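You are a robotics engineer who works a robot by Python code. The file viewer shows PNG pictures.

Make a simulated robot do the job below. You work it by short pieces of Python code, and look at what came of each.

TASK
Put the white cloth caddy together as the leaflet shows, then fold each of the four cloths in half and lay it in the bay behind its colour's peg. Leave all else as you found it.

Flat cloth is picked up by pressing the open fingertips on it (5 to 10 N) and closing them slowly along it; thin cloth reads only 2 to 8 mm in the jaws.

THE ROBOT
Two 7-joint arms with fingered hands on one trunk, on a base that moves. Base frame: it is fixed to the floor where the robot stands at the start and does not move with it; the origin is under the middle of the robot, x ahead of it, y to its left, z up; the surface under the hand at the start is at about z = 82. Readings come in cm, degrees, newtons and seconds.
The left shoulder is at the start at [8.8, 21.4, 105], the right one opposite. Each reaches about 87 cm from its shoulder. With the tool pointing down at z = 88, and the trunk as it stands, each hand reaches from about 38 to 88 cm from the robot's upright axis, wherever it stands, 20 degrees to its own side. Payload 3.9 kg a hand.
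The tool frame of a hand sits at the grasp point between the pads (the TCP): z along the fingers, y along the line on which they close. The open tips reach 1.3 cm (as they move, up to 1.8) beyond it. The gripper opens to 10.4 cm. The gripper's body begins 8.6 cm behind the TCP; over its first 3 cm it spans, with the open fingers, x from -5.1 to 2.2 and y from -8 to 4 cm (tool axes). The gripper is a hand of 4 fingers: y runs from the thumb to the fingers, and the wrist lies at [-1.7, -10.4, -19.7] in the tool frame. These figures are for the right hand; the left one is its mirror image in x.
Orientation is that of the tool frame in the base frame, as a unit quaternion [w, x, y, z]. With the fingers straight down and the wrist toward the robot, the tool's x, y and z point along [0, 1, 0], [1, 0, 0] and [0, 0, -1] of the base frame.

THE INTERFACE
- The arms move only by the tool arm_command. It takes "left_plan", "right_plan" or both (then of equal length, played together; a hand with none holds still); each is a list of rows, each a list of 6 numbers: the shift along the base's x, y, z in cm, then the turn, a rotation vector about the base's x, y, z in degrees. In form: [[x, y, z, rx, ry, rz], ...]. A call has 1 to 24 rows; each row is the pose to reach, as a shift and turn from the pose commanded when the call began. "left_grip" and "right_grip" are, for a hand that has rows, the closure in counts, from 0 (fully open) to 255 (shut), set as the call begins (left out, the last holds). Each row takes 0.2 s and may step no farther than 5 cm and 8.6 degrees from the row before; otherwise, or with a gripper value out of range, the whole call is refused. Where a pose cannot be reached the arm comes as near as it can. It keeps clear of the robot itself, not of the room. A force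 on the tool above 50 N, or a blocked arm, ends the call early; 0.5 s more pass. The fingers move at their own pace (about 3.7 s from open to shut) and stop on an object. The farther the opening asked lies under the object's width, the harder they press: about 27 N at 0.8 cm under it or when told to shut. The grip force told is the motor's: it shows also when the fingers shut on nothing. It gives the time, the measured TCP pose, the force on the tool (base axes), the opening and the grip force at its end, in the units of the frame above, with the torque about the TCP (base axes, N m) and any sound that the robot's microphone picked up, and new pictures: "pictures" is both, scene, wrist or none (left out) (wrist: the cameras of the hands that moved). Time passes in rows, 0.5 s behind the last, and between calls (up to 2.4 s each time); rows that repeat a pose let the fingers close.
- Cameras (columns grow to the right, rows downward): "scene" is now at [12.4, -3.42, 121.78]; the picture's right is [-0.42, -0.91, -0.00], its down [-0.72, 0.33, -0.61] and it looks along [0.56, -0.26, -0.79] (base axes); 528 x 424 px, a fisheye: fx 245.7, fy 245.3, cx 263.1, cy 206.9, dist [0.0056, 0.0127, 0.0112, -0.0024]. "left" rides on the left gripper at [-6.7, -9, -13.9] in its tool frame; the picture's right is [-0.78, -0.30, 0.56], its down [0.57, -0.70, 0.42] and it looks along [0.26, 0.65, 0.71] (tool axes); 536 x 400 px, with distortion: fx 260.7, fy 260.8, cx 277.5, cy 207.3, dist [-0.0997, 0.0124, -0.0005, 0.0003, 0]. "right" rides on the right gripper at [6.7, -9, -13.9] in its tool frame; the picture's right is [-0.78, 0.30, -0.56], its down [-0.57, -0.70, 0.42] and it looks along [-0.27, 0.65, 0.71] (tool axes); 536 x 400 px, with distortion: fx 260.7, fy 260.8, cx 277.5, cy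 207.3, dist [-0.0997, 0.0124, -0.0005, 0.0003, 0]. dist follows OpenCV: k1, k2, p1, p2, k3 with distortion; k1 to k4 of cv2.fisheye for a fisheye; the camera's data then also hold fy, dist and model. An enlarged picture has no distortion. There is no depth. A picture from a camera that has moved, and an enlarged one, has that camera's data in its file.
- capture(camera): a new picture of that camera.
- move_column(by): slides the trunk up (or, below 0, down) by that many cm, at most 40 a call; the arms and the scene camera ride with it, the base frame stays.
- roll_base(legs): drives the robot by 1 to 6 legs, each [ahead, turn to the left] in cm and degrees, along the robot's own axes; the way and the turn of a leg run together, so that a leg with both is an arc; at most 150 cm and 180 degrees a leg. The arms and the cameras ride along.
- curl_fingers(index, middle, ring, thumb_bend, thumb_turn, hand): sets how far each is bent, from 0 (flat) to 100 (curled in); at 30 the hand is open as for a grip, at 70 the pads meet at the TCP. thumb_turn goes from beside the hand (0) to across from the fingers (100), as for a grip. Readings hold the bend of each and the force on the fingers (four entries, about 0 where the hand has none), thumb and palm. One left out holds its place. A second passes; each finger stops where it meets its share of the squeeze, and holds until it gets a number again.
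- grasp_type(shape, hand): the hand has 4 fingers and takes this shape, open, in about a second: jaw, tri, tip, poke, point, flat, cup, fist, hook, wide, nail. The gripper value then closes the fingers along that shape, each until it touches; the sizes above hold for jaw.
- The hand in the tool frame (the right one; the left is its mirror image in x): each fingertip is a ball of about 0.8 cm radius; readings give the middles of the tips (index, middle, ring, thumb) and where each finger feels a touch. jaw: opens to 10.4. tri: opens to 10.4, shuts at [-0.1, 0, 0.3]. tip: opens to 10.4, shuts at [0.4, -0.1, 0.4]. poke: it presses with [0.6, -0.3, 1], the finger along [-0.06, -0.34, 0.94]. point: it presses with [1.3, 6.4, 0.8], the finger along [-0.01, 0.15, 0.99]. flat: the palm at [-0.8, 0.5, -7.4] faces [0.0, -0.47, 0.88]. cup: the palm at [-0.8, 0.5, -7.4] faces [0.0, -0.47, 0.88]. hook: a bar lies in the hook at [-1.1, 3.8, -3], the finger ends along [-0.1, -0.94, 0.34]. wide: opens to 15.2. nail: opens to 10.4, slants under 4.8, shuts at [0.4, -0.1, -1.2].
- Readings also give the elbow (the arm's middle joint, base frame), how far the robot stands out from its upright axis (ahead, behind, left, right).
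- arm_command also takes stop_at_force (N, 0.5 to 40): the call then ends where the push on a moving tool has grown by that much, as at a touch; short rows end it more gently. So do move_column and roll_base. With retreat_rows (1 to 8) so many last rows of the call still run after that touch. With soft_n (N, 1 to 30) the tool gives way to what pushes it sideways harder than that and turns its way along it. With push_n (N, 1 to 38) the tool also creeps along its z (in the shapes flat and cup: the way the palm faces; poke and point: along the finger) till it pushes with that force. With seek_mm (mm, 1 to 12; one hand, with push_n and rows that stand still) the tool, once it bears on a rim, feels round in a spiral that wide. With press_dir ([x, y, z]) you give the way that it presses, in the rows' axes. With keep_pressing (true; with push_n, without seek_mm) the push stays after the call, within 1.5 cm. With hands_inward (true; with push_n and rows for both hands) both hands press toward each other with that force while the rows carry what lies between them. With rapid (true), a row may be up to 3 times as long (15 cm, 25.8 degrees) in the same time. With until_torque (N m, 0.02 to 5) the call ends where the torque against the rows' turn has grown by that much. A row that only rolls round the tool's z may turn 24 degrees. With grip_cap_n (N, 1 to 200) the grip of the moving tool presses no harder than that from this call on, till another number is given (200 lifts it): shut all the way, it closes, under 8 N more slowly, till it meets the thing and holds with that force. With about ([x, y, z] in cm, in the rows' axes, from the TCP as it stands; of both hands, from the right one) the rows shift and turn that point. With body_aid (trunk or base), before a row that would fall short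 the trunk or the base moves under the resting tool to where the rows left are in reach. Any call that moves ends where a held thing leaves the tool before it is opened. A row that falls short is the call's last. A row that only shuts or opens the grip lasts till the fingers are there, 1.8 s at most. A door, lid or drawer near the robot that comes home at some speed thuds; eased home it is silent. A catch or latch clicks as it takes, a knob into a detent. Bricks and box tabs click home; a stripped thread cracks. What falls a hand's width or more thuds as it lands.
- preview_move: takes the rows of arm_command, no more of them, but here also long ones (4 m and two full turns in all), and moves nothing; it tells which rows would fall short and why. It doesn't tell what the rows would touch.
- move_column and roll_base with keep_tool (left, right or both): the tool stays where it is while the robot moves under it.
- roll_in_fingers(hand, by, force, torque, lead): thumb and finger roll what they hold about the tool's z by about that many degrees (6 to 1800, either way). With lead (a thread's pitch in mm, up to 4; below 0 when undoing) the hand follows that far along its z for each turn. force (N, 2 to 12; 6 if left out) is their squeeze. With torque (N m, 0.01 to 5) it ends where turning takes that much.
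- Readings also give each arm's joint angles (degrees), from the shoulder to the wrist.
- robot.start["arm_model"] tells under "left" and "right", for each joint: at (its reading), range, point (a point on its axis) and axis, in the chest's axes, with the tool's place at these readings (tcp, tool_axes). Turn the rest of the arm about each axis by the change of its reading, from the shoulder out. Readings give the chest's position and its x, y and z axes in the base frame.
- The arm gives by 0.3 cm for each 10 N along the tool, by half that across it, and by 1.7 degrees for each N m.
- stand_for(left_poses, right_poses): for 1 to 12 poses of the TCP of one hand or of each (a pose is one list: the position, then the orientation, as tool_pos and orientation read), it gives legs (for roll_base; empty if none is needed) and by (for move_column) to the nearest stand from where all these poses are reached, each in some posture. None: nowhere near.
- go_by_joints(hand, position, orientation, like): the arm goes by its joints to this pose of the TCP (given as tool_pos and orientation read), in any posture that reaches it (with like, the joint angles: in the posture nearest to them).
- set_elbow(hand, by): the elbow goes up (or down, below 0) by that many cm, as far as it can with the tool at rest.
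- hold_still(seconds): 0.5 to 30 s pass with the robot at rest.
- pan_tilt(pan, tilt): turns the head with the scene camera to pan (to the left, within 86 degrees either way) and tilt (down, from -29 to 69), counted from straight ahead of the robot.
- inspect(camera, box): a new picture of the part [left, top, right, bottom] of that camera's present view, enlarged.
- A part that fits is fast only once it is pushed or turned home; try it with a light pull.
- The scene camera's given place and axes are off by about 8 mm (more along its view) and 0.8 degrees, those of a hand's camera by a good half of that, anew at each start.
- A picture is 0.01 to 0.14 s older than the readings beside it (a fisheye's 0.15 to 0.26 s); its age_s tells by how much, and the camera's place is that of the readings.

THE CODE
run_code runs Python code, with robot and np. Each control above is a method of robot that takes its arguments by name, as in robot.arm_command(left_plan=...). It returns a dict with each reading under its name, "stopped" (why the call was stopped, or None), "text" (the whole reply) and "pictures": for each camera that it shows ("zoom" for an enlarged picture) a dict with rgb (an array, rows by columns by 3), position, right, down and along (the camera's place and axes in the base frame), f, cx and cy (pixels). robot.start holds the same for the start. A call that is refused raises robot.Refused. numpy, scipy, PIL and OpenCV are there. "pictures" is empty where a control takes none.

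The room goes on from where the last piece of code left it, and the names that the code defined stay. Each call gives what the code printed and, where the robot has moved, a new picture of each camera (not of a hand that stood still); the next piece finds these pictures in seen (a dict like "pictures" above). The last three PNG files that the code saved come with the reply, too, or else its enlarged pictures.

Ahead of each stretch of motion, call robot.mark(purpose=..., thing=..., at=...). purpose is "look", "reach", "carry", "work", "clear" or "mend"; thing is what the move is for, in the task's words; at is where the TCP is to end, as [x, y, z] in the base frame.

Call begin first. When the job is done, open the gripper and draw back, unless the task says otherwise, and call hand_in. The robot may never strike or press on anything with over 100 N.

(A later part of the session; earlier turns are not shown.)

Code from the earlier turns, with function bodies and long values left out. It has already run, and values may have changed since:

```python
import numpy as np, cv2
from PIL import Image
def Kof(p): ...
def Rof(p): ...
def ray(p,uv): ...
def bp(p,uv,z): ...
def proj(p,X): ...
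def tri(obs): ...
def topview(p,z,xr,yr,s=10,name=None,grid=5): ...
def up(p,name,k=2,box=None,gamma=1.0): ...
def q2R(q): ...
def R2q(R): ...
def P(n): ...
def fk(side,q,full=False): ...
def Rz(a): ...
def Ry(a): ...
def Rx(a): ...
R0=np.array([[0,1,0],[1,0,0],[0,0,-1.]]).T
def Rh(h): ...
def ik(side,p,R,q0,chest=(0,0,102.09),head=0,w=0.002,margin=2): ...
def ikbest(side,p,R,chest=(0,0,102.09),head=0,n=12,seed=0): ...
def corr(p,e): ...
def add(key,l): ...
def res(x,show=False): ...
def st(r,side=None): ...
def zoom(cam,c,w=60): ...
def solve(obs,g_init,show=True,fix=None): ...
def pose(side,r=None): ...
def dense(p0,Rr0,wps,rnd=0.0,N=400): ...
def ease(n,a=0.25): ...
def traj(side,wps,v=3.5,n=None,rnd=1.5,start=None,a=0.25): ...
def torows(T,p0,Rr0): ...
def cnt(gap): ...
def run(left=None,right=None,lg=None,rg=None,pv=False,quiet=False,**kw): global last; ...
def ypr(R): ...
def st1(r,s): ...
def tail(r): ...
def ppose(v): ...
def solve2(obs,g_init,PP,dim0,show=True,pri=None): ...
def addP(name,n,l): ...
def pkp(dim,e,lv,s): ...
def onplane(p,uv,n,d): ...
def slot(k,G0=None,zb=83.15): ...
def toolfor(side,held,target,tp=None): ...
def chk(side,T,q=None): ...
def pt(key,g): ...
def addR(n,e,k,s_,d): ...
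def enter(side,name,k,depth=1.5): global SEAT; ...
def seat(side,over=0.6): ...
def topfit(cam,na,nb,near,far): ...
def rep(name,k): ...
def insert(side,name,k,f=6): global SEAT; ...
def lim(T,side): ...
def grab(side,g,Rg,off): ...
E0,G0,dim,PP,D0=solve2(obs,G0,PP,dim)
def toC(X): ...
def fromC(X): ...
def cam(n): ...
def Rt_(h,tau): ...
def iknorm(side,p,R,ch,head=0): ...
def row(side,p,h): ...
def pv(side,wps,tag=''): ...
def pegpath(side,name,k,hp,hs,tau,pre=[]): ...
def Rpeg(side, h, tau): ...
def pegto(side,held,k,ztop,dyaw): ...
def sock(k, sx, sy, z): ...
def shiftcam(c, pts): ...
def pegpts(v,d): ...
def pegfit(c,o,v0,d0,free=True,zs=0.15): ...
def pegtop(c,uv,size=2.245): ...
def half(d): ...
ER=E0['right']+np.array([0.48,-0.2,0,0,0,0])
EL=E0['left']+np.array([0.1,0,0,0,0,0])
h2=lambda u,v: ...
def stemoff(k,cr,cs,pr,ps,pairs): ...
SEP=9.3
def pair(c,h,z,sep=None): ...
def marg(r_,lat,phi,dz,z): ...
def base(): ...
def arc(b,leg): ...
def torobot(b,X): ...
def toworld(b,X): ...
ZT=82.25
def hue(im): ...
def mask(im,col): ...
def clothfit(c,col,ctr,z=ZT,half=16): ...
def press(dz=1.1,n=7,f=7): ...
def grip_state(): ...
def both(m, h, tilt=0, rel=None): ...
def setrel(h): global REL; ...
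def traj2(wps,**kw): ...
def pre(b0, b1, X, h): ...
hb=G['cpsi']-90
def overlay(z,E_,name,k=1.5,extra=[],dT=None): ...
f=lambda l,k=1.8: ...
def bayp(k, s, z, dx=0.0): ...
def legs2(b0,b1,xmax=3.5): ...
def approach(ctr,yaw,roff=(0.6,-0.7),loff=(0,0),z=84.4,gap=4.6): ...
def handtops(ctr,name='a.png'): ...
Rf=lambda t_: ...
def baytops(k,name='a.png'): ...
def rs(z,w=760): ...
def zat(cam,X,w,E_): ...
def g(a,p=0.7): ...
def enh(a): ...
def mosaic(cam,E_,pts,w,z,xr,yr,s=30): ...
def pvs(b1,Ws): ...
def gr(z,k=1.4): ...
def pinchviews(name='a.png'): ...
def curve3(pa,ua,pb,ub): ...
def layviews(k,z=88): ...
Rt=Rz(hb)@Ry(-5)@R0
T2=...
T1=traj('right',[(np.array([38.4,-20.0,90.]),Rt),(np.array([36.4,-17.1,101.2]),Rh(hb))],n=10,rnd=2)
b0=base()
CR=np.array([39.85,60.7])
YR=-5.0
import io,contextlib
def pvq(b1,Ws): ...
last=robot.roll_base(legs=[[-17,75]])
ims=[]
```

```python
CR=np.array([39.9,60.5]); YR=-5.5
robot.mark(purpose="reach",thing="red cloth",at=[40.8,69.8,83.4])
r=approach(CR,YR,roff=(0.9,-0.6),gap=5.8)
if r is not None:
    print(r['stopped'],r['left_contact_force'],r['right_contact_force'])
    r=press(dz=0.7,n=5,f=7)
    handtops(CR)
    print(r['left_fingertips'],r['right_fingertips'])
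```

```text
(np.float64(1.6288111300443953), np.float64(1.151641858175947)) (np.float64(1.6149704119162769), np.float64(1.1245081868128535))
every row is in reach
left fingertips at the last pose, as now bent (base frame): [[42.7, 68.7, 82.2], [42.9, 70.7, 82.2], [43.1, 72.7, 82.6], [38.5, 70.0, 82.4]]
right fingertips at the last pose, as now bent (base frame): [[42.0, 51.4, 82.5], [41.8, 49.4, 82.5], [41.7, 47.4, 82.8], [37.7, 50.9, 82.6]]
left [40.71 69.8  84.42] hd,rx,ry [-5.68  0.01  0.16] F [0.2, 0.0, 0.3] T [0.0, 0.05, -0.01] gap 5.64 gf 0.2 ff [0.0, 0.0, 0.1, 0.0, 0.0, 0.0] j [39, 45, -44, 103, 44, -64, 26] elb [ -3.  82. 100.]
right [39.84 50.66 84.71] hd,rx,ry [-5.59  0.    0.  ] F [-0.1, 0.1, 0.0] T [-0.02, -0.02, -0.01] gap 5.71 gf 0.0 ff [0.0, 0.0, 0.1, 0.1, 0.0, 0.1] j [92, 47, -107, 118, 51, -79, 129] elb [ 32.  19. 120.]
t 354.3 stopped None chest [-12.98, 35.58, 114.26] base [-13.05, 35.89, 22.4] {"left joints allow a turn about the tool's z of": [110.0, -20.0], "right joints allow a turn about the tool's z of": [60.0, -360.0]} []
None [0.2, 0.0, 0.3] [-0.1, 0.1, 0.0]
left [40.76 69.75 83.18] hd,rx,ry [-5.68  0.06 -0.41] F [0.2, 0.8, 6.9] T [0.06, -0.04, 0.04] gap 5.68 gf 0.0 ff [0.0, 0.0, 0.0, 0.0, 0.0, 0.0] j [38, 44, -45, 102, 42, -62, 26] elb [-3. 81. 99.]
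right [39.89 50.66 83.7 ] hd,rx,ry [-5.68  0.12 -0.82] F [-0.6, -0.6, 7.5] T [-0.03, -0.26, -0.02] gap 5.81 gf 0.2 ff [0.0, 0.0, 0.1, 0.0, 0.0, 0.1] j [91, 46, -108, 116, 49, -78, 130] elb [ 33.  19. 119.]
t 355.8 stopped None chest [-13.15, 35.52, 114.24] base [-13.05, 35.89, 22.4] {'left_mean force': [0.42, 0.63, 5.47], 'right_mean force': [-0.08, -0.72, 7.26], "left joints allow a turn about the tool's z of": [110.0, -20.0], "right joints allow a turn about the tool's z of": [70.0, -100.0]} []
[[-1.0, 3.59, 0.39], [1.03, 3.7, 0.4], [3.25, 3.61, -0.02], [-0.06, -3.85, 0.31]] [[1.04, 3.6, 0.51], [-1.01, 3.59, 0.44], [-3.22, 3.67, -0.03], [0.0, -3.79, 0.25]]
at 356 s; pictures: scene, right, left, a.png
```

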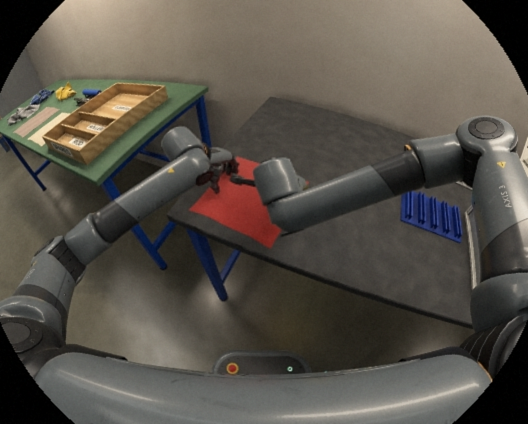

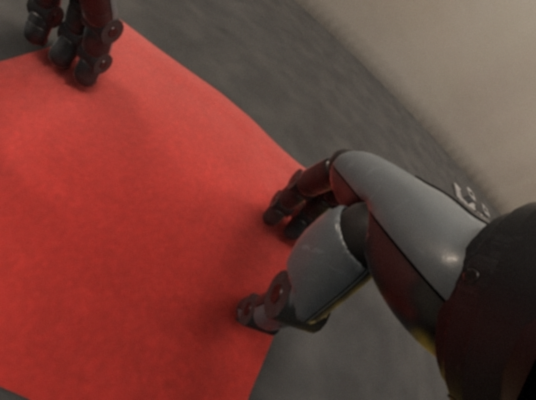

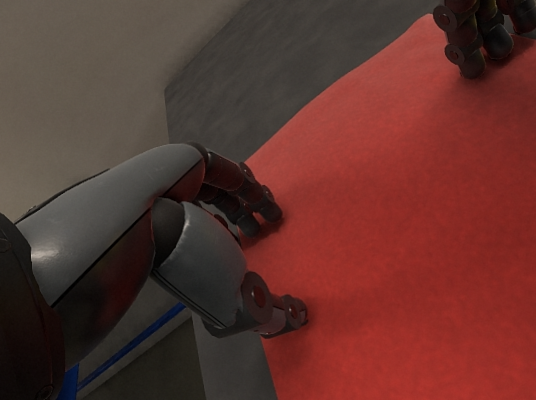

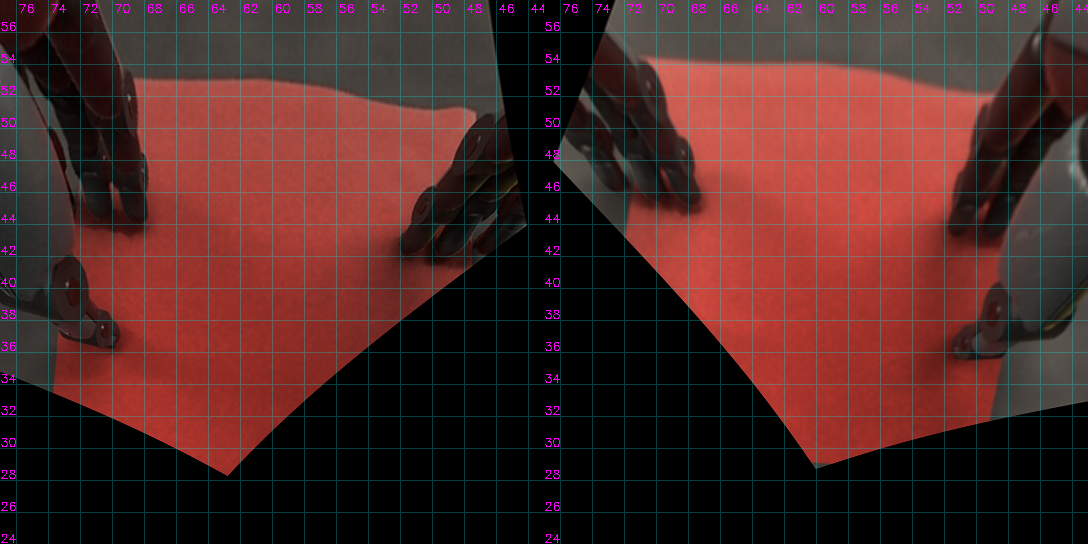

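```python
robot.mark(purpose="work",thing="red cloth",at=[43.2,69.5,83.3])
fw=Rz(YR)@np.array([1.,0,0]); T={}
for s_,tl_ in (('left',0.8),('right',2.0)):
    p,R=pose(s_); Rn=Rz(YR)@Ry(-tl_)@Rz(-YR)@R
    T[s_]=[(p+fw*0.27*i,Rn) for i in range(1,9)]
r=run(**T,lg=cnt(1.5),rg=cnt(1.5),push_n=7)
print(r['left_fingertips'],r['right_fingertips'])
pinchviews(); handtops(CR,'b.png')
zs=zat('scene',[41,61,83],130,E0['scene']); Image.fromarray(cv2.resize(g(zs['rgb']),None,fx=1.6,fy=1.6,interpolation=cv2.INTER_CUBIC)).save('c.png')
```

```text
left [42.79 69.46 83.1 ] hd,rx,ry [-5.84 -0.3  -1.2 ] F [-2.3, -0.8, 8.4] T [-0.05, 0.09, -0.03] gap 0.46 gf 1.9 ff [0.0, 0.0, 0.1, 0.0, 0.0, 0.1] j [40, 42, -46, 97, 42, -60, 25] elb [-2. 81. 99.]
right [42.01 50.51 83.63] hd,rx,ry [-5.68  0.13 -2.36] F [1.2, 1.5, 8.3] T [-0.01, 0.03, 0.0] gap 0.17 gf 3.1 ff [0.0, 0.1, 0.0, 0.0, 0.0, 0.1] j [90, 46, -108, 114, 47, -77, 129] elb [ 32.  19. 119.]
t 357.9 stopped None chest [-13.18, 35.51, 114.25] base [-13.05, 35.89, 22.4] {"left joints allow a turn about the tool's z of": [90.0, -20.0], "right joints allow a turn about the tool's z of": [70.0, -360.0]} []
[[-0.66, 0.21, 0.31], [1.12, 0.63, 0.31], [2.99, 0.27, 0.0], [-0.06, -0.84, 0.03]] [[0.69, 0.0, 0.3], [-1.07, -0.04, 0.27], [-2.89, 0.1, 0.11], [0.04, -1.1, 0.1]]
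at 358 s; pictures: scene, right, left, a.png, b.png, c.png
```

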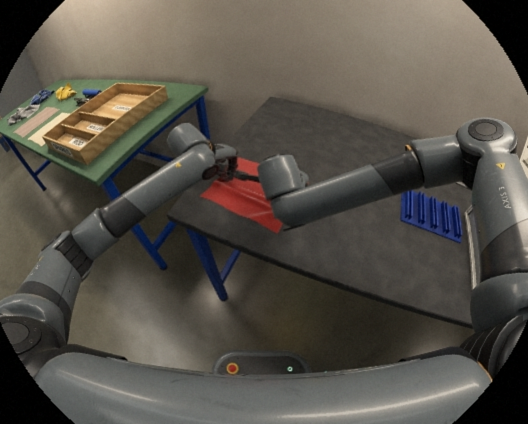

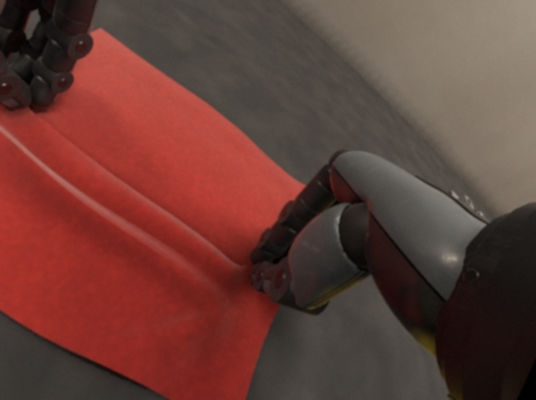

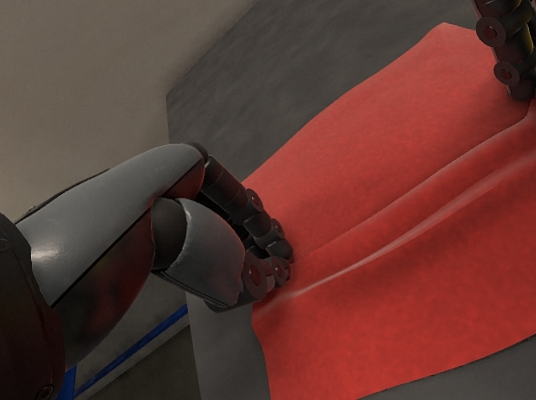

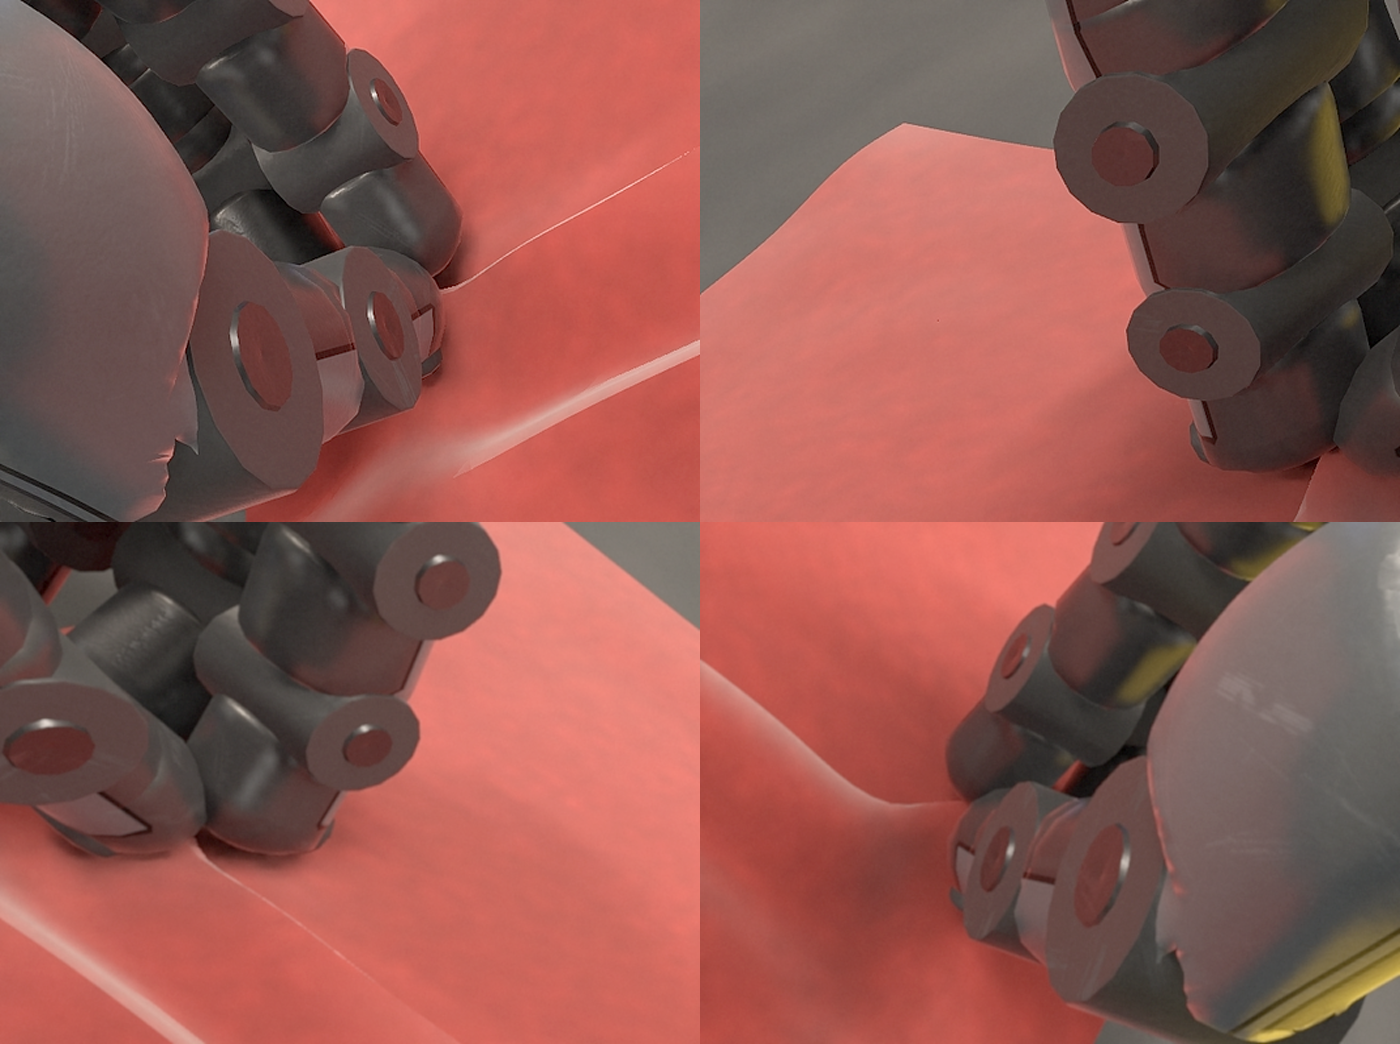

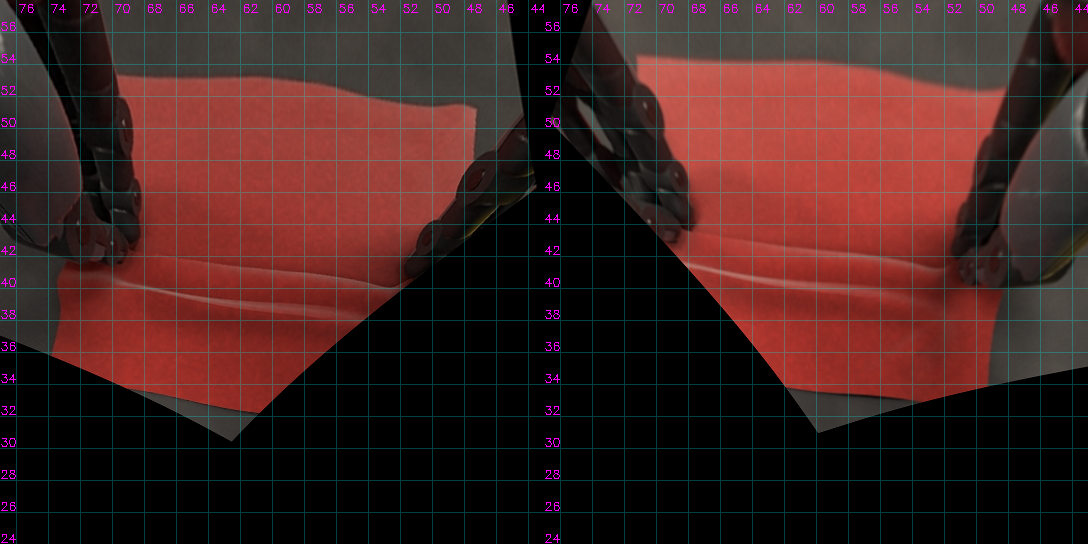

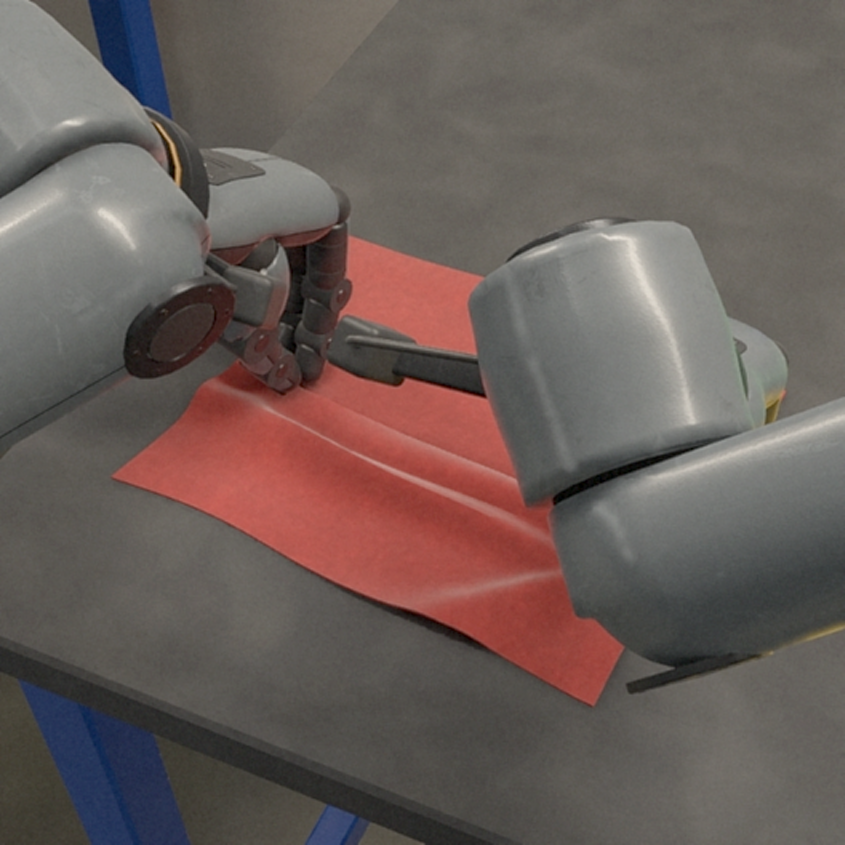

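```python
zs=zat('scene',[39,65,83],75,E0['scene']); zl=zat('left',[40.5,64,83],170,EL); zr=zat('right',[41,55,83],170,ER)
Image.fromarray(gr(zs,1.7)).save('a.png'); Image.fromarray(np.hstack([gr(zl,1.45),gr(zr,1.45)])).save('b.png')
```

```text
at 358 s; pictures: a.png, b.png
```

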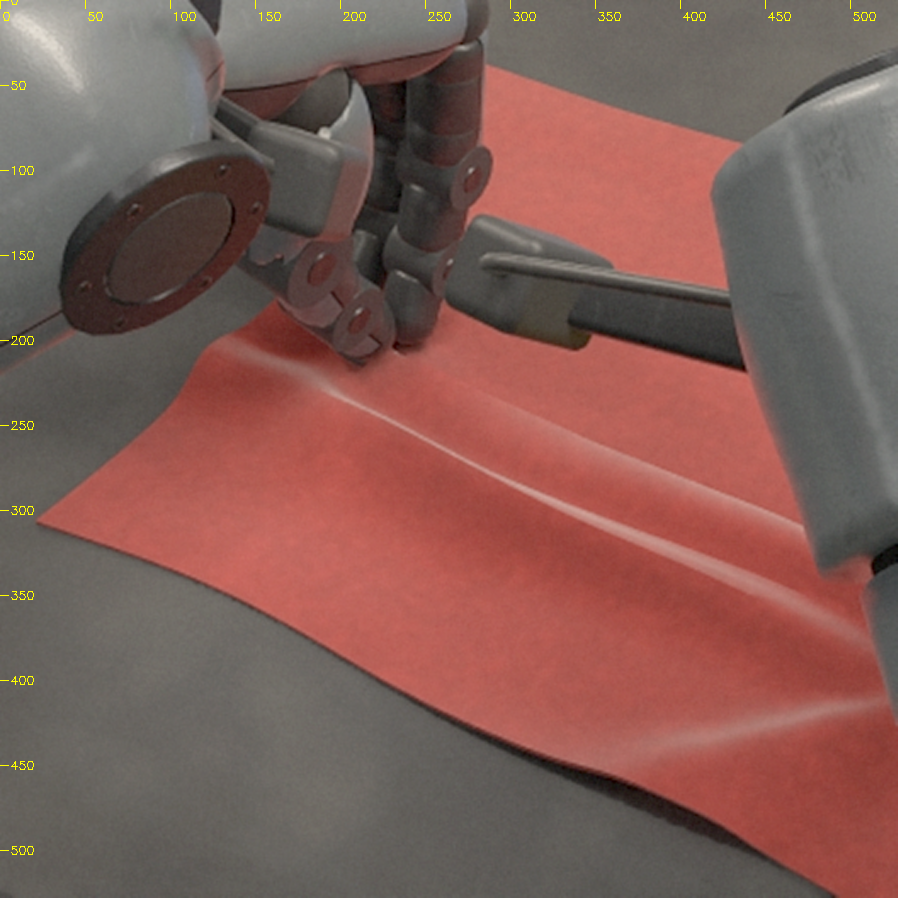

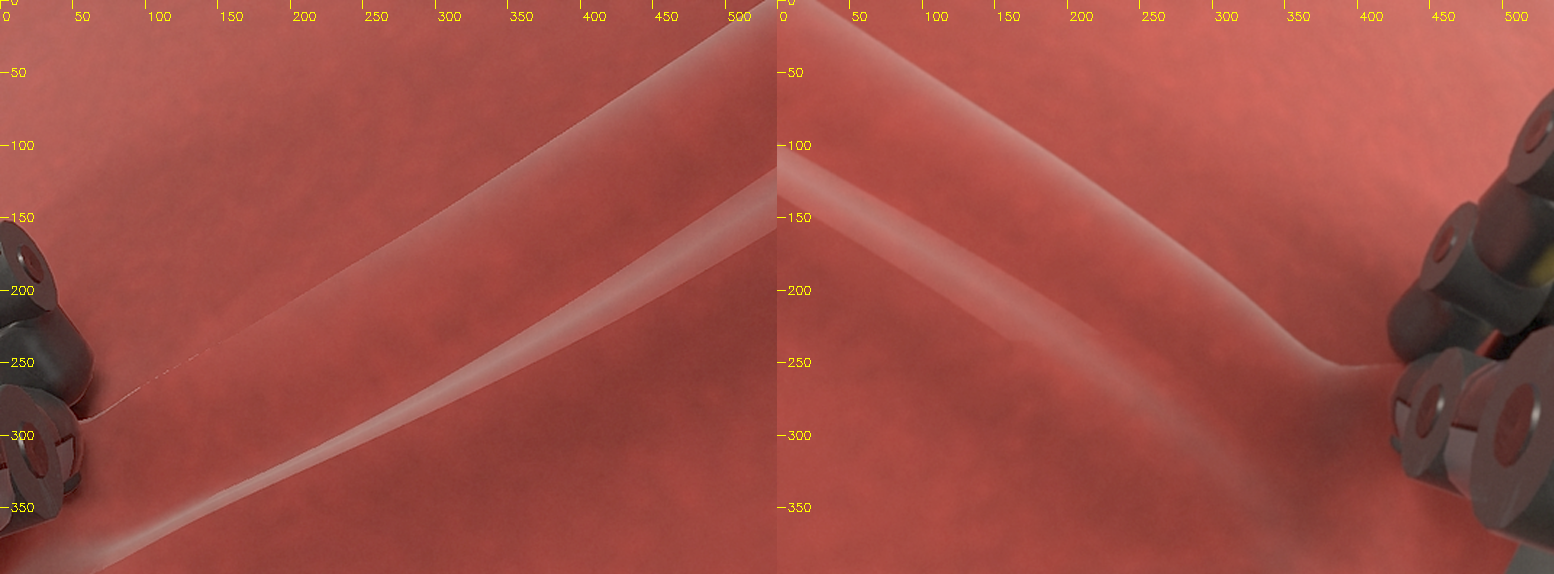

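```python
robot.mark(purpose="mend",thing="red cloth",at=[41.7,69.6,83.3])
tg={'left':np.array([41.75,69.6,84.0]),'right':np.array([40.6,50.6,84.55])}; tls={'left':0.4,'right':1.2}; T={}
for s_ in tg:
    p,R=pose(s_); Rn=Rz(YR)@Ry(-tls[s_])@R0; t=tg[s_]; up_=np.array([0,0,1.])
    T[s_]=[(p+up_*0.9,Rn),(p+up_*1.8,Rn)]
r=run(**T,quiet=True)
for s_ in tg:
    p,R=pose(s_); Rn=Rz(YR)@Ry(-tls[s_])@R0; t=tg[s_]; m=np.r_[t[:2],p[2]]
    T[s_]=[(p+(m-p)*a,Rn) for a in (0.2,0.45,0.7,0.9,1)]+[((m+t)/2,Rn),(t,Rn)]
r=run(**T,lg=cnt(3.7),rg=cnt(3.7))
r=press(dz=0.6,n=3,f=5.5)
print(r['left_fingertips'],r['right_fingertips'])
handtops(CR,'b.png')
zs=zat('scene',[41,61,83],130,E0['scene']); Image.fromarray(cv2.resize(g(zs['rgb']),None,fx=1.6,fy=1.6,interpolation=cv2.INTER_CUBIC)).save('c.png')
```

```text
left [41.76 69.6  84.05] hd,rx,ry [-5.27  0.05 -0.57] F [0.4, -0.2, 0.3] T [0.03, 0.07, 0.01] gap 3.7 gf 0.1 ff [0.0, 0.1, 0.0, 0.0, 0.1, 0.1] j [39, 43, -44, 101, 42, -63, 27] elb [-2. 81. 99.]
right [40.58 50.62 84.57] hd,rx,ry [-5.68 -0.23 -1.29] F [-0.1, 0.0, 0.1] T [0.0, 0.0, 0.01] gap 3.6 gf 0.0 ff [0.0, 0.0, 0.1, 0.0, 0.1, 0.0] j [91, 46, -106, 117, 49, -80, 129] elb [ 33.  18. 119.]
t 361.1 stopped None chest [-12.97, 35.6, 114.26] base [-13.05, 35.89, 22.4] {"left joints allow a turn about the tool's z of": [100.0, -20.0], "right joints allow a turn about the tool's z of": [70.0, -360.0]} []
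left [41.74 69.54 83.2 ] hd,rx,ry [-5.27  0.13 -0.65] F [0.7, 0.8, 5.9] T [0.05, 0.19, 0.0] gap 3.73 gf 0.0 ff [0.0, 0.1, 0.0, 0.0, 3.4, 0.0] j [39, 43, -45, 100, 42, -62, 26] elb [-2. 81. 99.]
right [40.52 50.64 83.71] hd,rx,ry [-5.59  0.11 -1.14] F [0.6, -0.5, 6.0] T [0.0, 0.1, -0.01] gap 3.63 gf 0.0 ff [0.1, 0.0, 0.0, 0.0, 0.0, 0.0] j [90, 46, -106, 116, 48, -79, 129] elb [ 32.  19. 118.]
t 362.4 stopped None chest [-13.1, 35.52, 114.25] base [-13.05, 35.89, 22.4] {'left_mean force': [0.76, 0.48, 5.48], 'left_touch': [None, None, None, [-0.3, -3.05, 1.31]], 'right_mean force': [0.25, 0.05, 6.07], "left joints allow a turn about the tool's z of": [100.0, -20.0], "right joints allow a turn about the tool's z of": [70.0, -100.0]} []
[[-0.91, 2.67, 0.37], [1.04, 2.61, 0.47], [3.26, 2.62, 0.05], [0.0, -2.7, 0.24]] [[0.88, 2.55, 0.34], [-1.11, 2.7, 0.32], [-3.18, 2.63, 0.12], [0.04, -2.73, 0.27]]
at 362 s; pictures: scene, right, left, b.png, c.png
```

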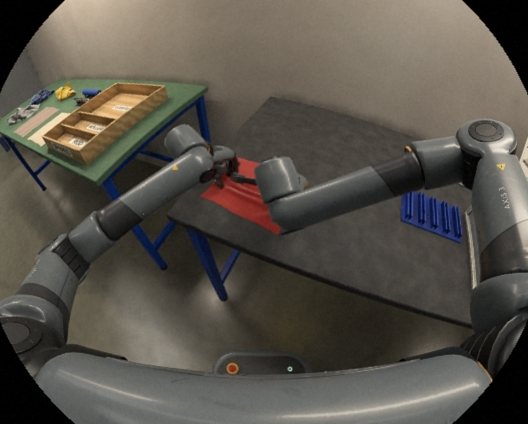

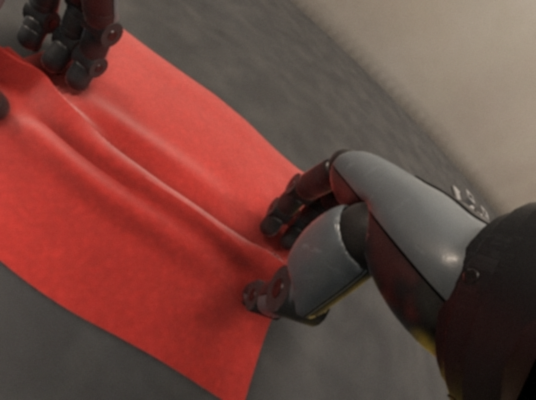

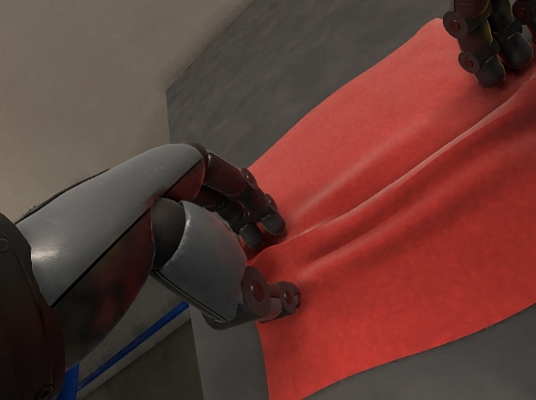

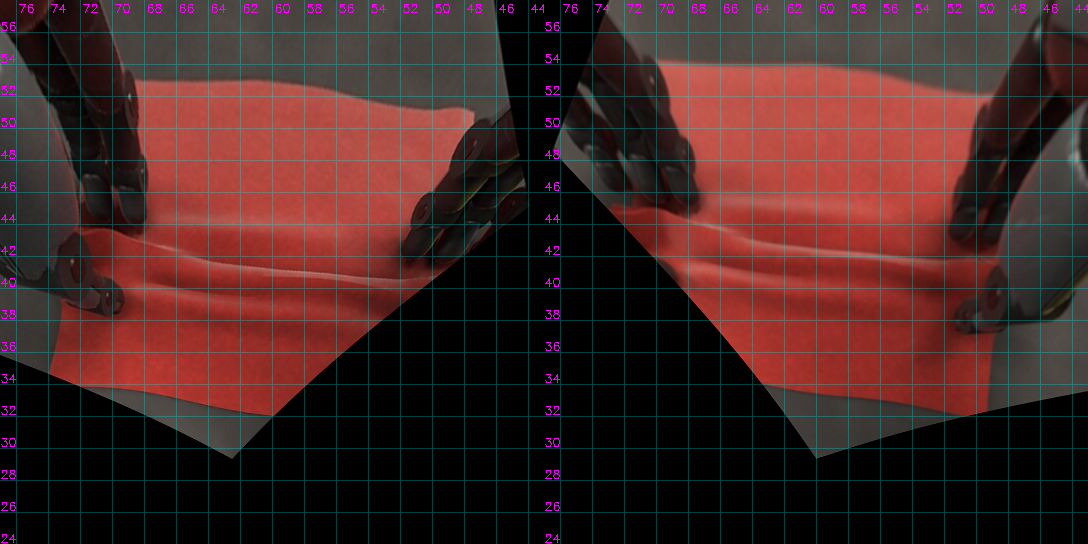

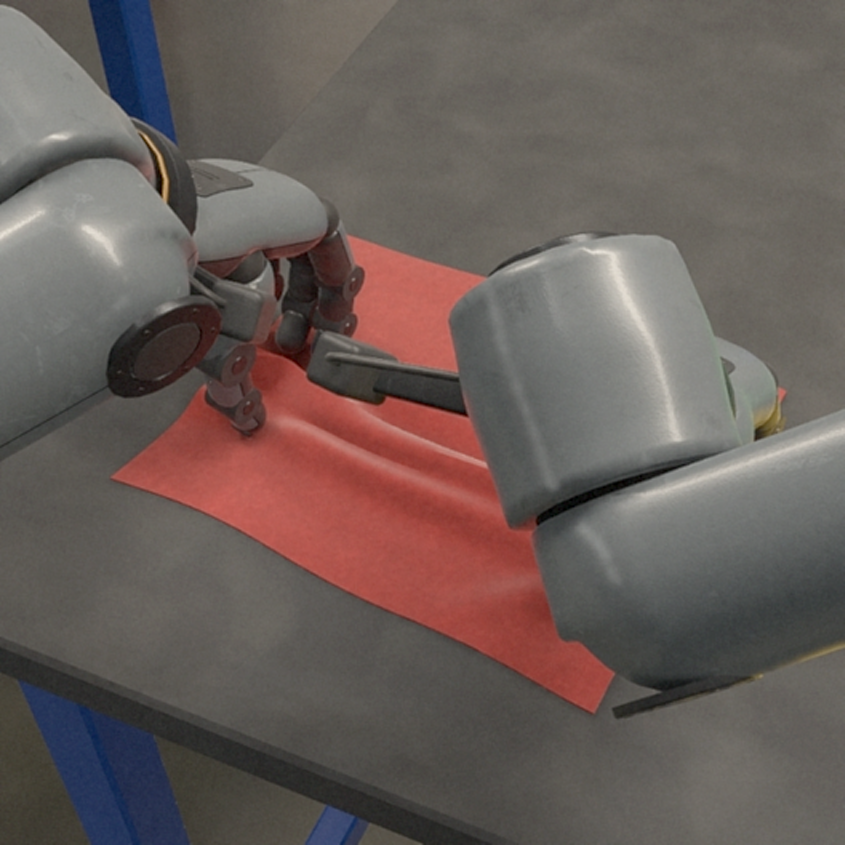

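```python
pinchviews('b.png')
zs=zat('scene',[41,67,83],60,E0['scene']); zl=zat('left',[41.5,64,83],170,EL)
Image.fromarray(np.hstack([gr(zs,1.5)[:600],gr(zl,1.5)])).save('a.png')
```

```text
Traceback (most recent call last):
  File "code170", line 3, in <module>
    Image.fromarray(np.hstack([gr(zs,1.5)[:600],gr(zl,1.5)])).save('a.png')
                    ~~~~~~~~~^^^^^^^^^^^^^^^^^^^^^^^^^^^^^^^
ValueError: all the input array dimensions except for the concatenation axis must match exactly, but along dimension 0, the array at index 0 has size 600 and the array at index 1 has size 594
at 362 s; pictures: b.png
```

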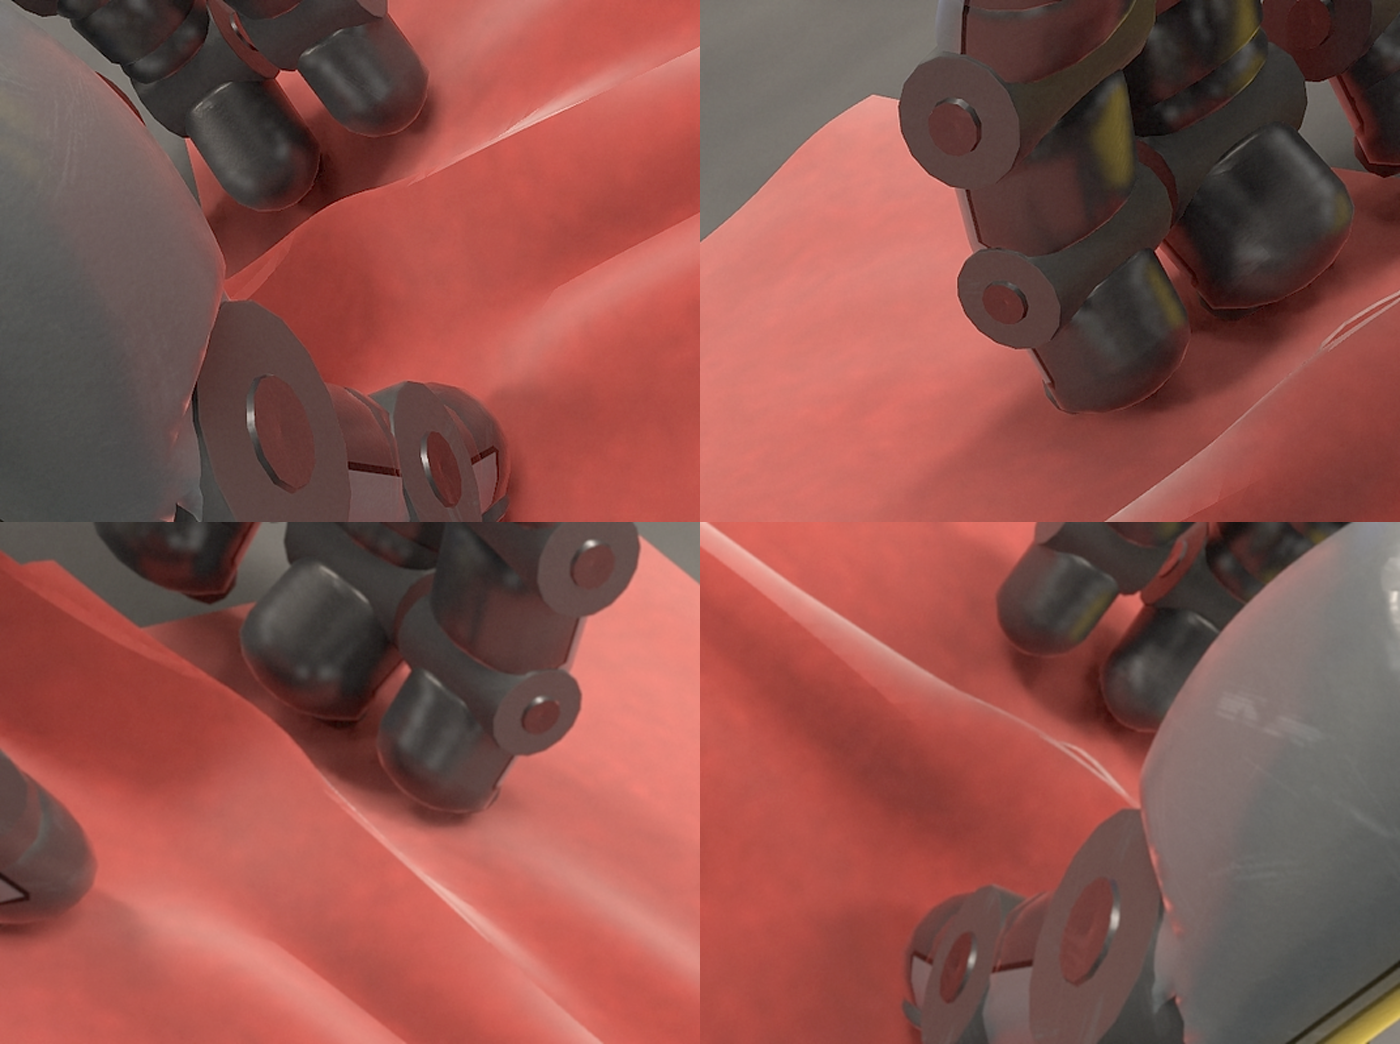

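```python
zr=zat('right',[42,66,83],200,ER)
Image.fromarray(gr(zs,1.6)).save('a.png'); Image.fromarray(np.hstack([gr(zl,1.45),gr(zr,1.45)])).save('b.png')
```

```text
at 362 s; pictures: a.png, b.png
```

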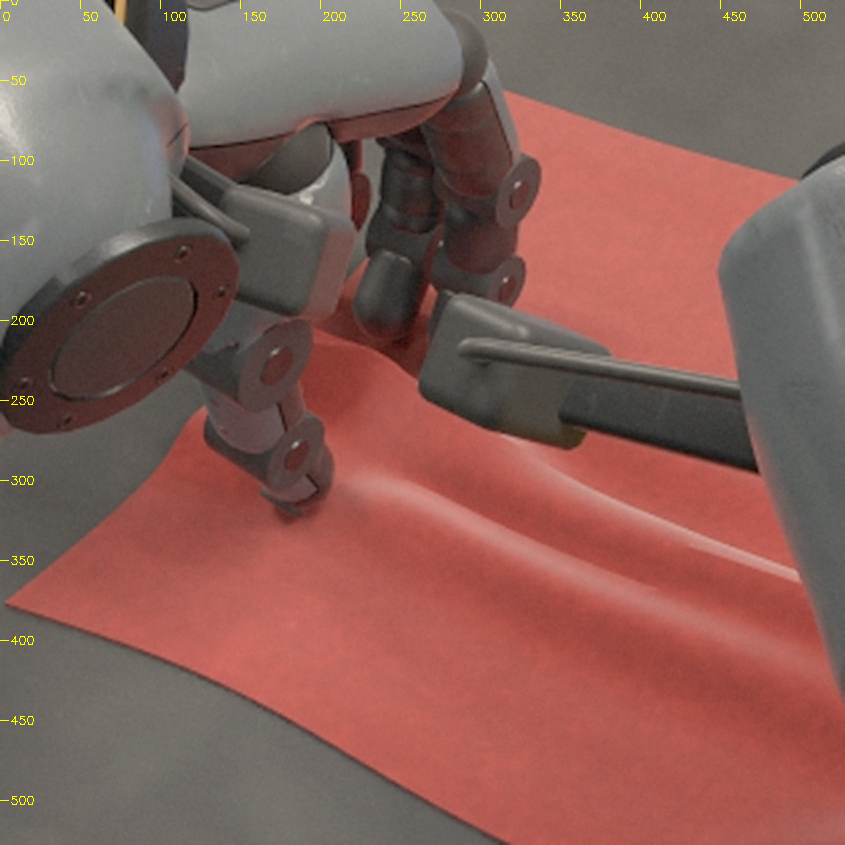

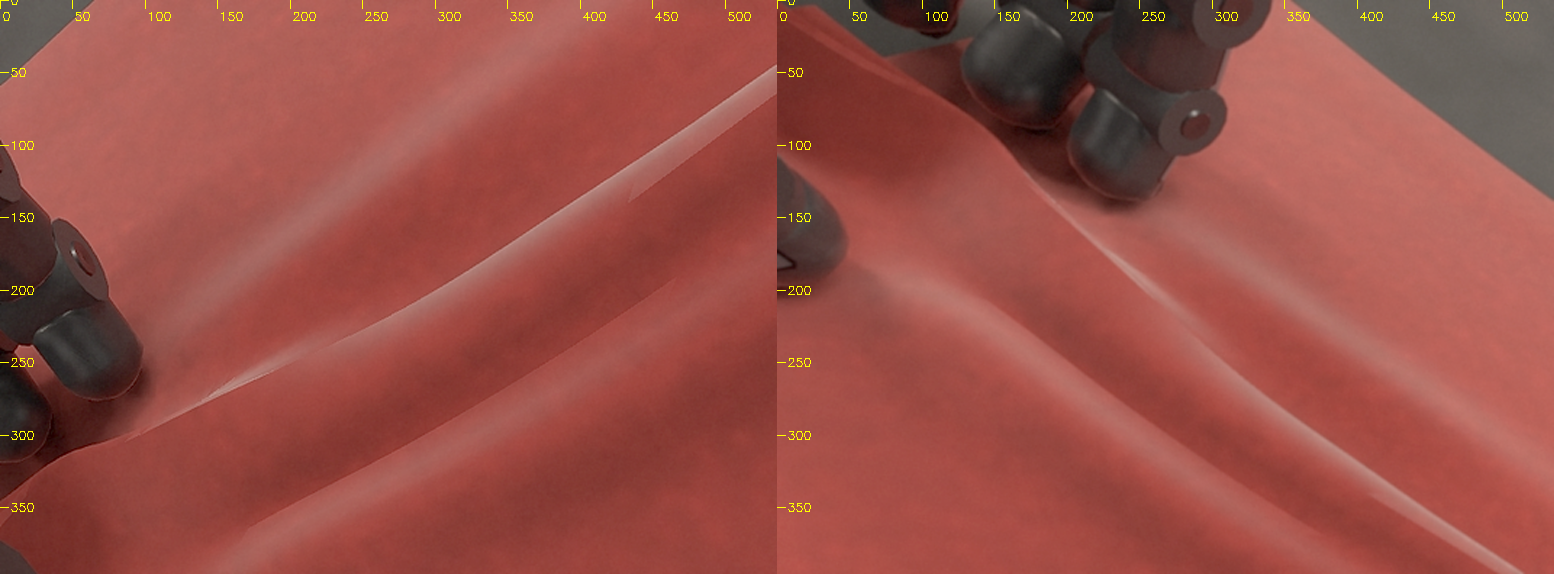

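```python
robot.mark(purpose="mend",thing="red cloth",at=[38.9,69.9,83.3])
T={}
for s_,d_ in (('left',3.0),('right',2.6)):
    p,R=pose(s_); T[s_]=[(p-fw*d_*i/10,R) for i in range(1,11)]
r=run(**T,lg=cnt(9.7),rg=cnt(8.9),push_n=5.5)
print(r['left_fingertips'],r['right_fingertips'])
handtops(CR,'b.png')
zs=zat('scene',[40,61,83],140,E0['scene']); Image.fromarray(cv2.resize(g(zs['rgb']),None,fx=1.6,fy=1.6,interpolation=cv2.INTER_CUBIC)).save('c.png')
```

```text
left [38.91 69.75 83.09] hd,rx,ry [-5.43  0.03 -1.06] F [2.8, -0.5, 5.0] T [0.04, -0.07, -0.04] gap 8.98 gf 0.0 ff [0.0, 0.0, 0.0, 0.0, 0.0, 0.0] j [34, 46, -43, 107, 40, -62, 28] elb [-5. 82. 99.]
right [38.25 50.85 83.7 ] hd,rx,ry [-5.68  0.02 -1.22] F [4.0, -0.4, 7.1] T [0.02, 0.15, 0.02] gap 8.88 gf 0.0 ff [0.0, 0.0, 0.0, 0.1, 0.0, 0.1] j [89, 45, -106, 119, 48, -82, 132] elb [ 33.  19. 118.]
t 364.9 stopped None chest [-12.99, 35.48, 114.26] base [-13.05, 35.89, 22.3] {"left joints allow a turn about the tool's z of": [140.0, -20.0], "right joints allow a turn about the tool's z of": [60.0, -340.0]} []
[[-1.2, 5.69, 0.23], [1.09, 5.81, 0.36], [3.41, 5.57, 0.03], [-0.02, -5.73, 0.15]] [[1.23, 5.2, 0.41], [-1.12, 4.99, 0.35], [-3.43, 5.23, 0.11], [0.06, -4.9, 0.39]]
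at 366 s; pictures: scene, right, left, b.png, c.png
```

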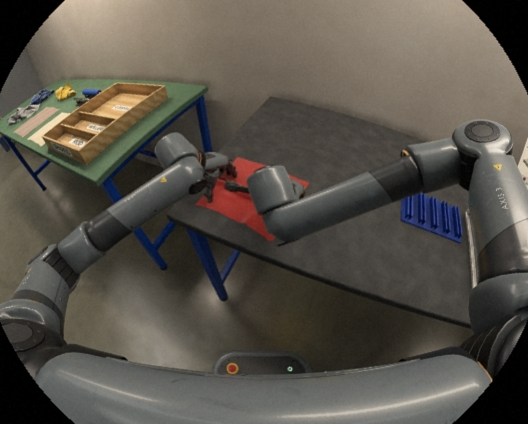

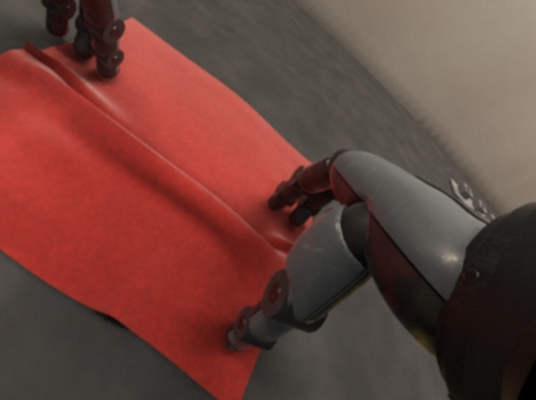

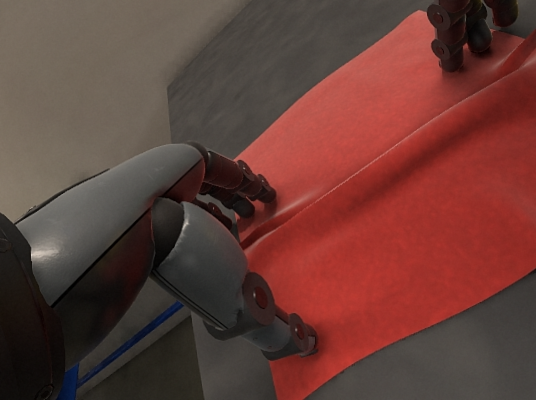

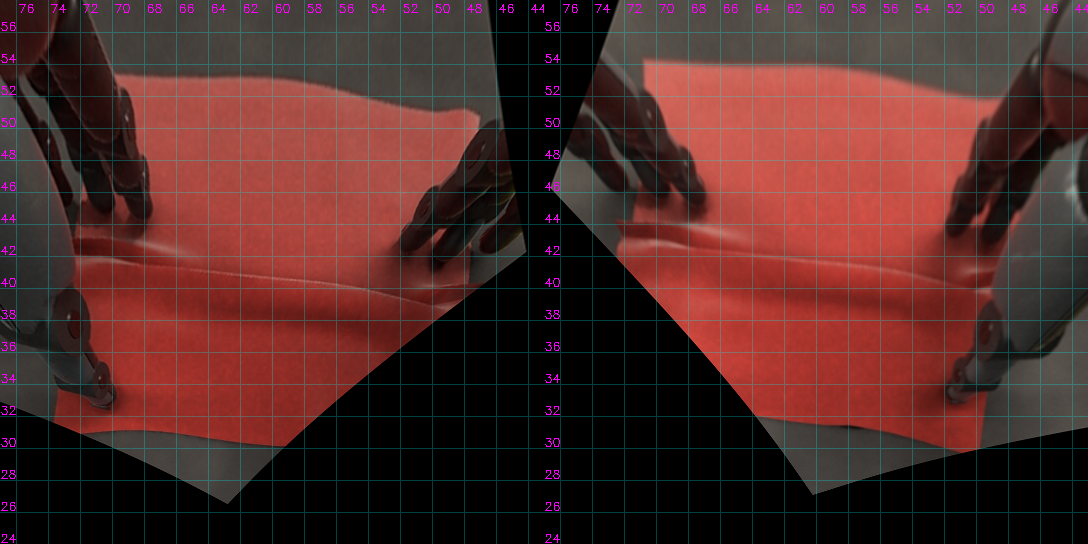

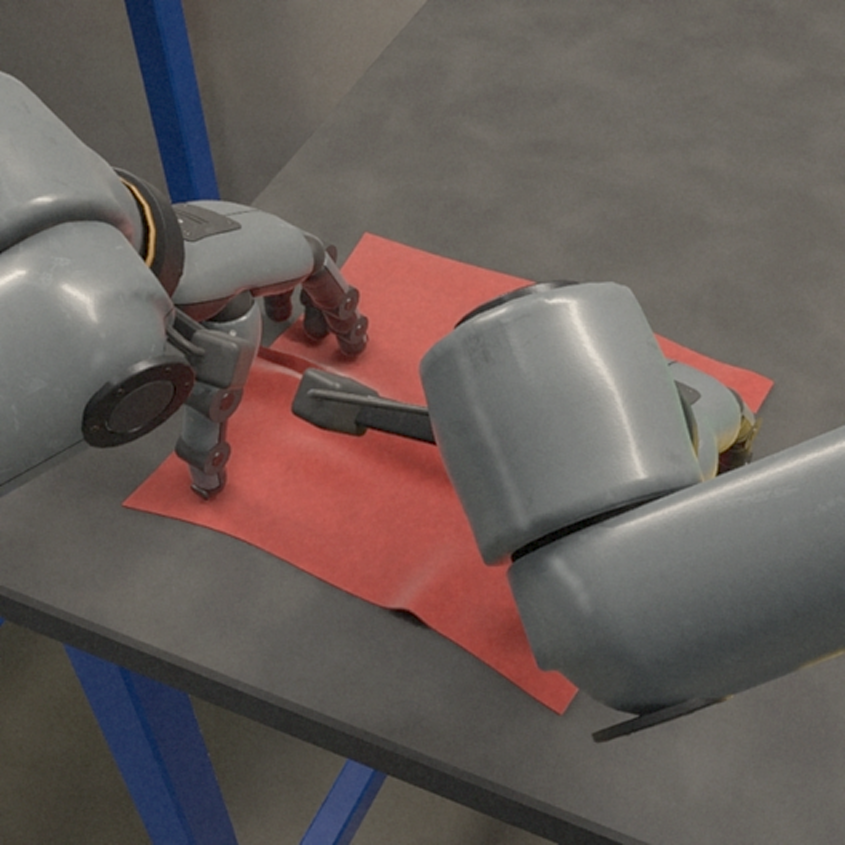

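```python
robot.mark(purpose="mend",thing="red cloth",at=[42.0,69.6,83.3])
tg={'left':np.array([42.0,69.6,84.0]),'right':np.array([40.65,50.6,84.55])}; T={}
for s_ in tg:
    p,R=pose(s_); Rn=Rz(YR)@Ry(-0.3)@R0; t=tg[s_]
    T[s_]=[(p+[0,0,0.9],Rn),(p+[0,0,1.6],Rn)]
r=run(**T,quiet=True)
for s_ in tg:
    p,R=pose(s_); Rn=Rz(YR)@Ry(-0.3)@R0; t=tg[s_]; m=np.r_[t[:2],p[2]]
    T[s_]=[(p+(m-p)*a,Rn) for a in (0.2,0.45,0.7,0.9)]+[((m+t)/2,Rn),(t,Rn)]
r=run(**T,lg=cnt(6.2),rg=cnt(6.2))
r=press(dz=0.6,n=3,f=7)
print(r['left_fingertips'],r['right_fingertips'])
handtops(CR,'b.png')
```

```text
left [42.07 69.64 83.99] hd,rx,ry [-5.84  0.15 -0.33] F [0.5, -0.4, 0.4] T [0.06, 0.09, 0.02] gap 6.24 gf 0.0 ff [0.0, 0.0, 0.0, 0.0, 0.0, 0.0] j [40, 43, -44, 100, 43, -63, 25] elb [-2. 81. 99.]
right [40.76 50.55 84.58] hd,rx,ry [-5.68  0.06 -0.41] F [0.0, -0.1, 0.1] T [0.01, 0.0, 0.01] gap 6.11 gf 0.1 ff [0.0, 0.0, 0.1, 0.0, 0.1, 0.1] j [89, 47, -104, 116, 49, -80, 127] elb [ 32.  18. 119.]
t 368.2 stopped None chest [-13.0, 35.59, 114.26] base [-13.05, 35.89, 22.4] {"left joints allow a turn about the tool's z of": [100.0, -20.0], "right joints allow a turn about the tool's z of": [70.0, -90.0]} []
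left [42.03 69.61 83.21] hd,rx,ry [-5.84  0.38 -0.43] F [1.1, 0.4, 7.5] T [0.06, 0.28, 0.02] gap 6.2 gf 0.1 ff [0.0, 0.1, 0.0, 0.1, 0.1, 0.0] j [40, 42, -45, 99, 42, -62, 25] elb [-2. 81. 99.]
right [40.71 50.57 83.63] hd,rx,ry [-5.68 -0.12 -0.72] F [0.4, -0.7, 9.2] T [-0.07, -0.17, 0.01] gap 6.11 gf 0.1 ff [0.0, 0.0, 0.0, 0.1, 0.0, 0.0] j [88, 46, -105, 115, 48, -79, 128] elb [ 33.  18. 118.]
t 369.3 stopped None chest [-13.14, 35.49, 114.26] base [-13.05, 35.89, 22.3] {'left_mean force': [1.15, 0.22, 6.9], 'right_mean force': [0.34, -0.51, 8.09], "left joints allow a turn about the tool's z of": [100.0, -20.0], "right joints allow a turn about the tool's z of": [70.0, -360.0]} []
[[-0.99, 3.95, 0.42], [1.16, 3.87, 0.45], [3.32, 3.91, 0.12], [-0.05, -3.88, 0.3]] [[1.0, 3.74, 0.36], [-1.09, 3.88, 0.37], [-3.26, 3.87, 0.08], [0.0, -3.89, 0.3]]
at 369 s; pictures: scene, right, left, b.png
```

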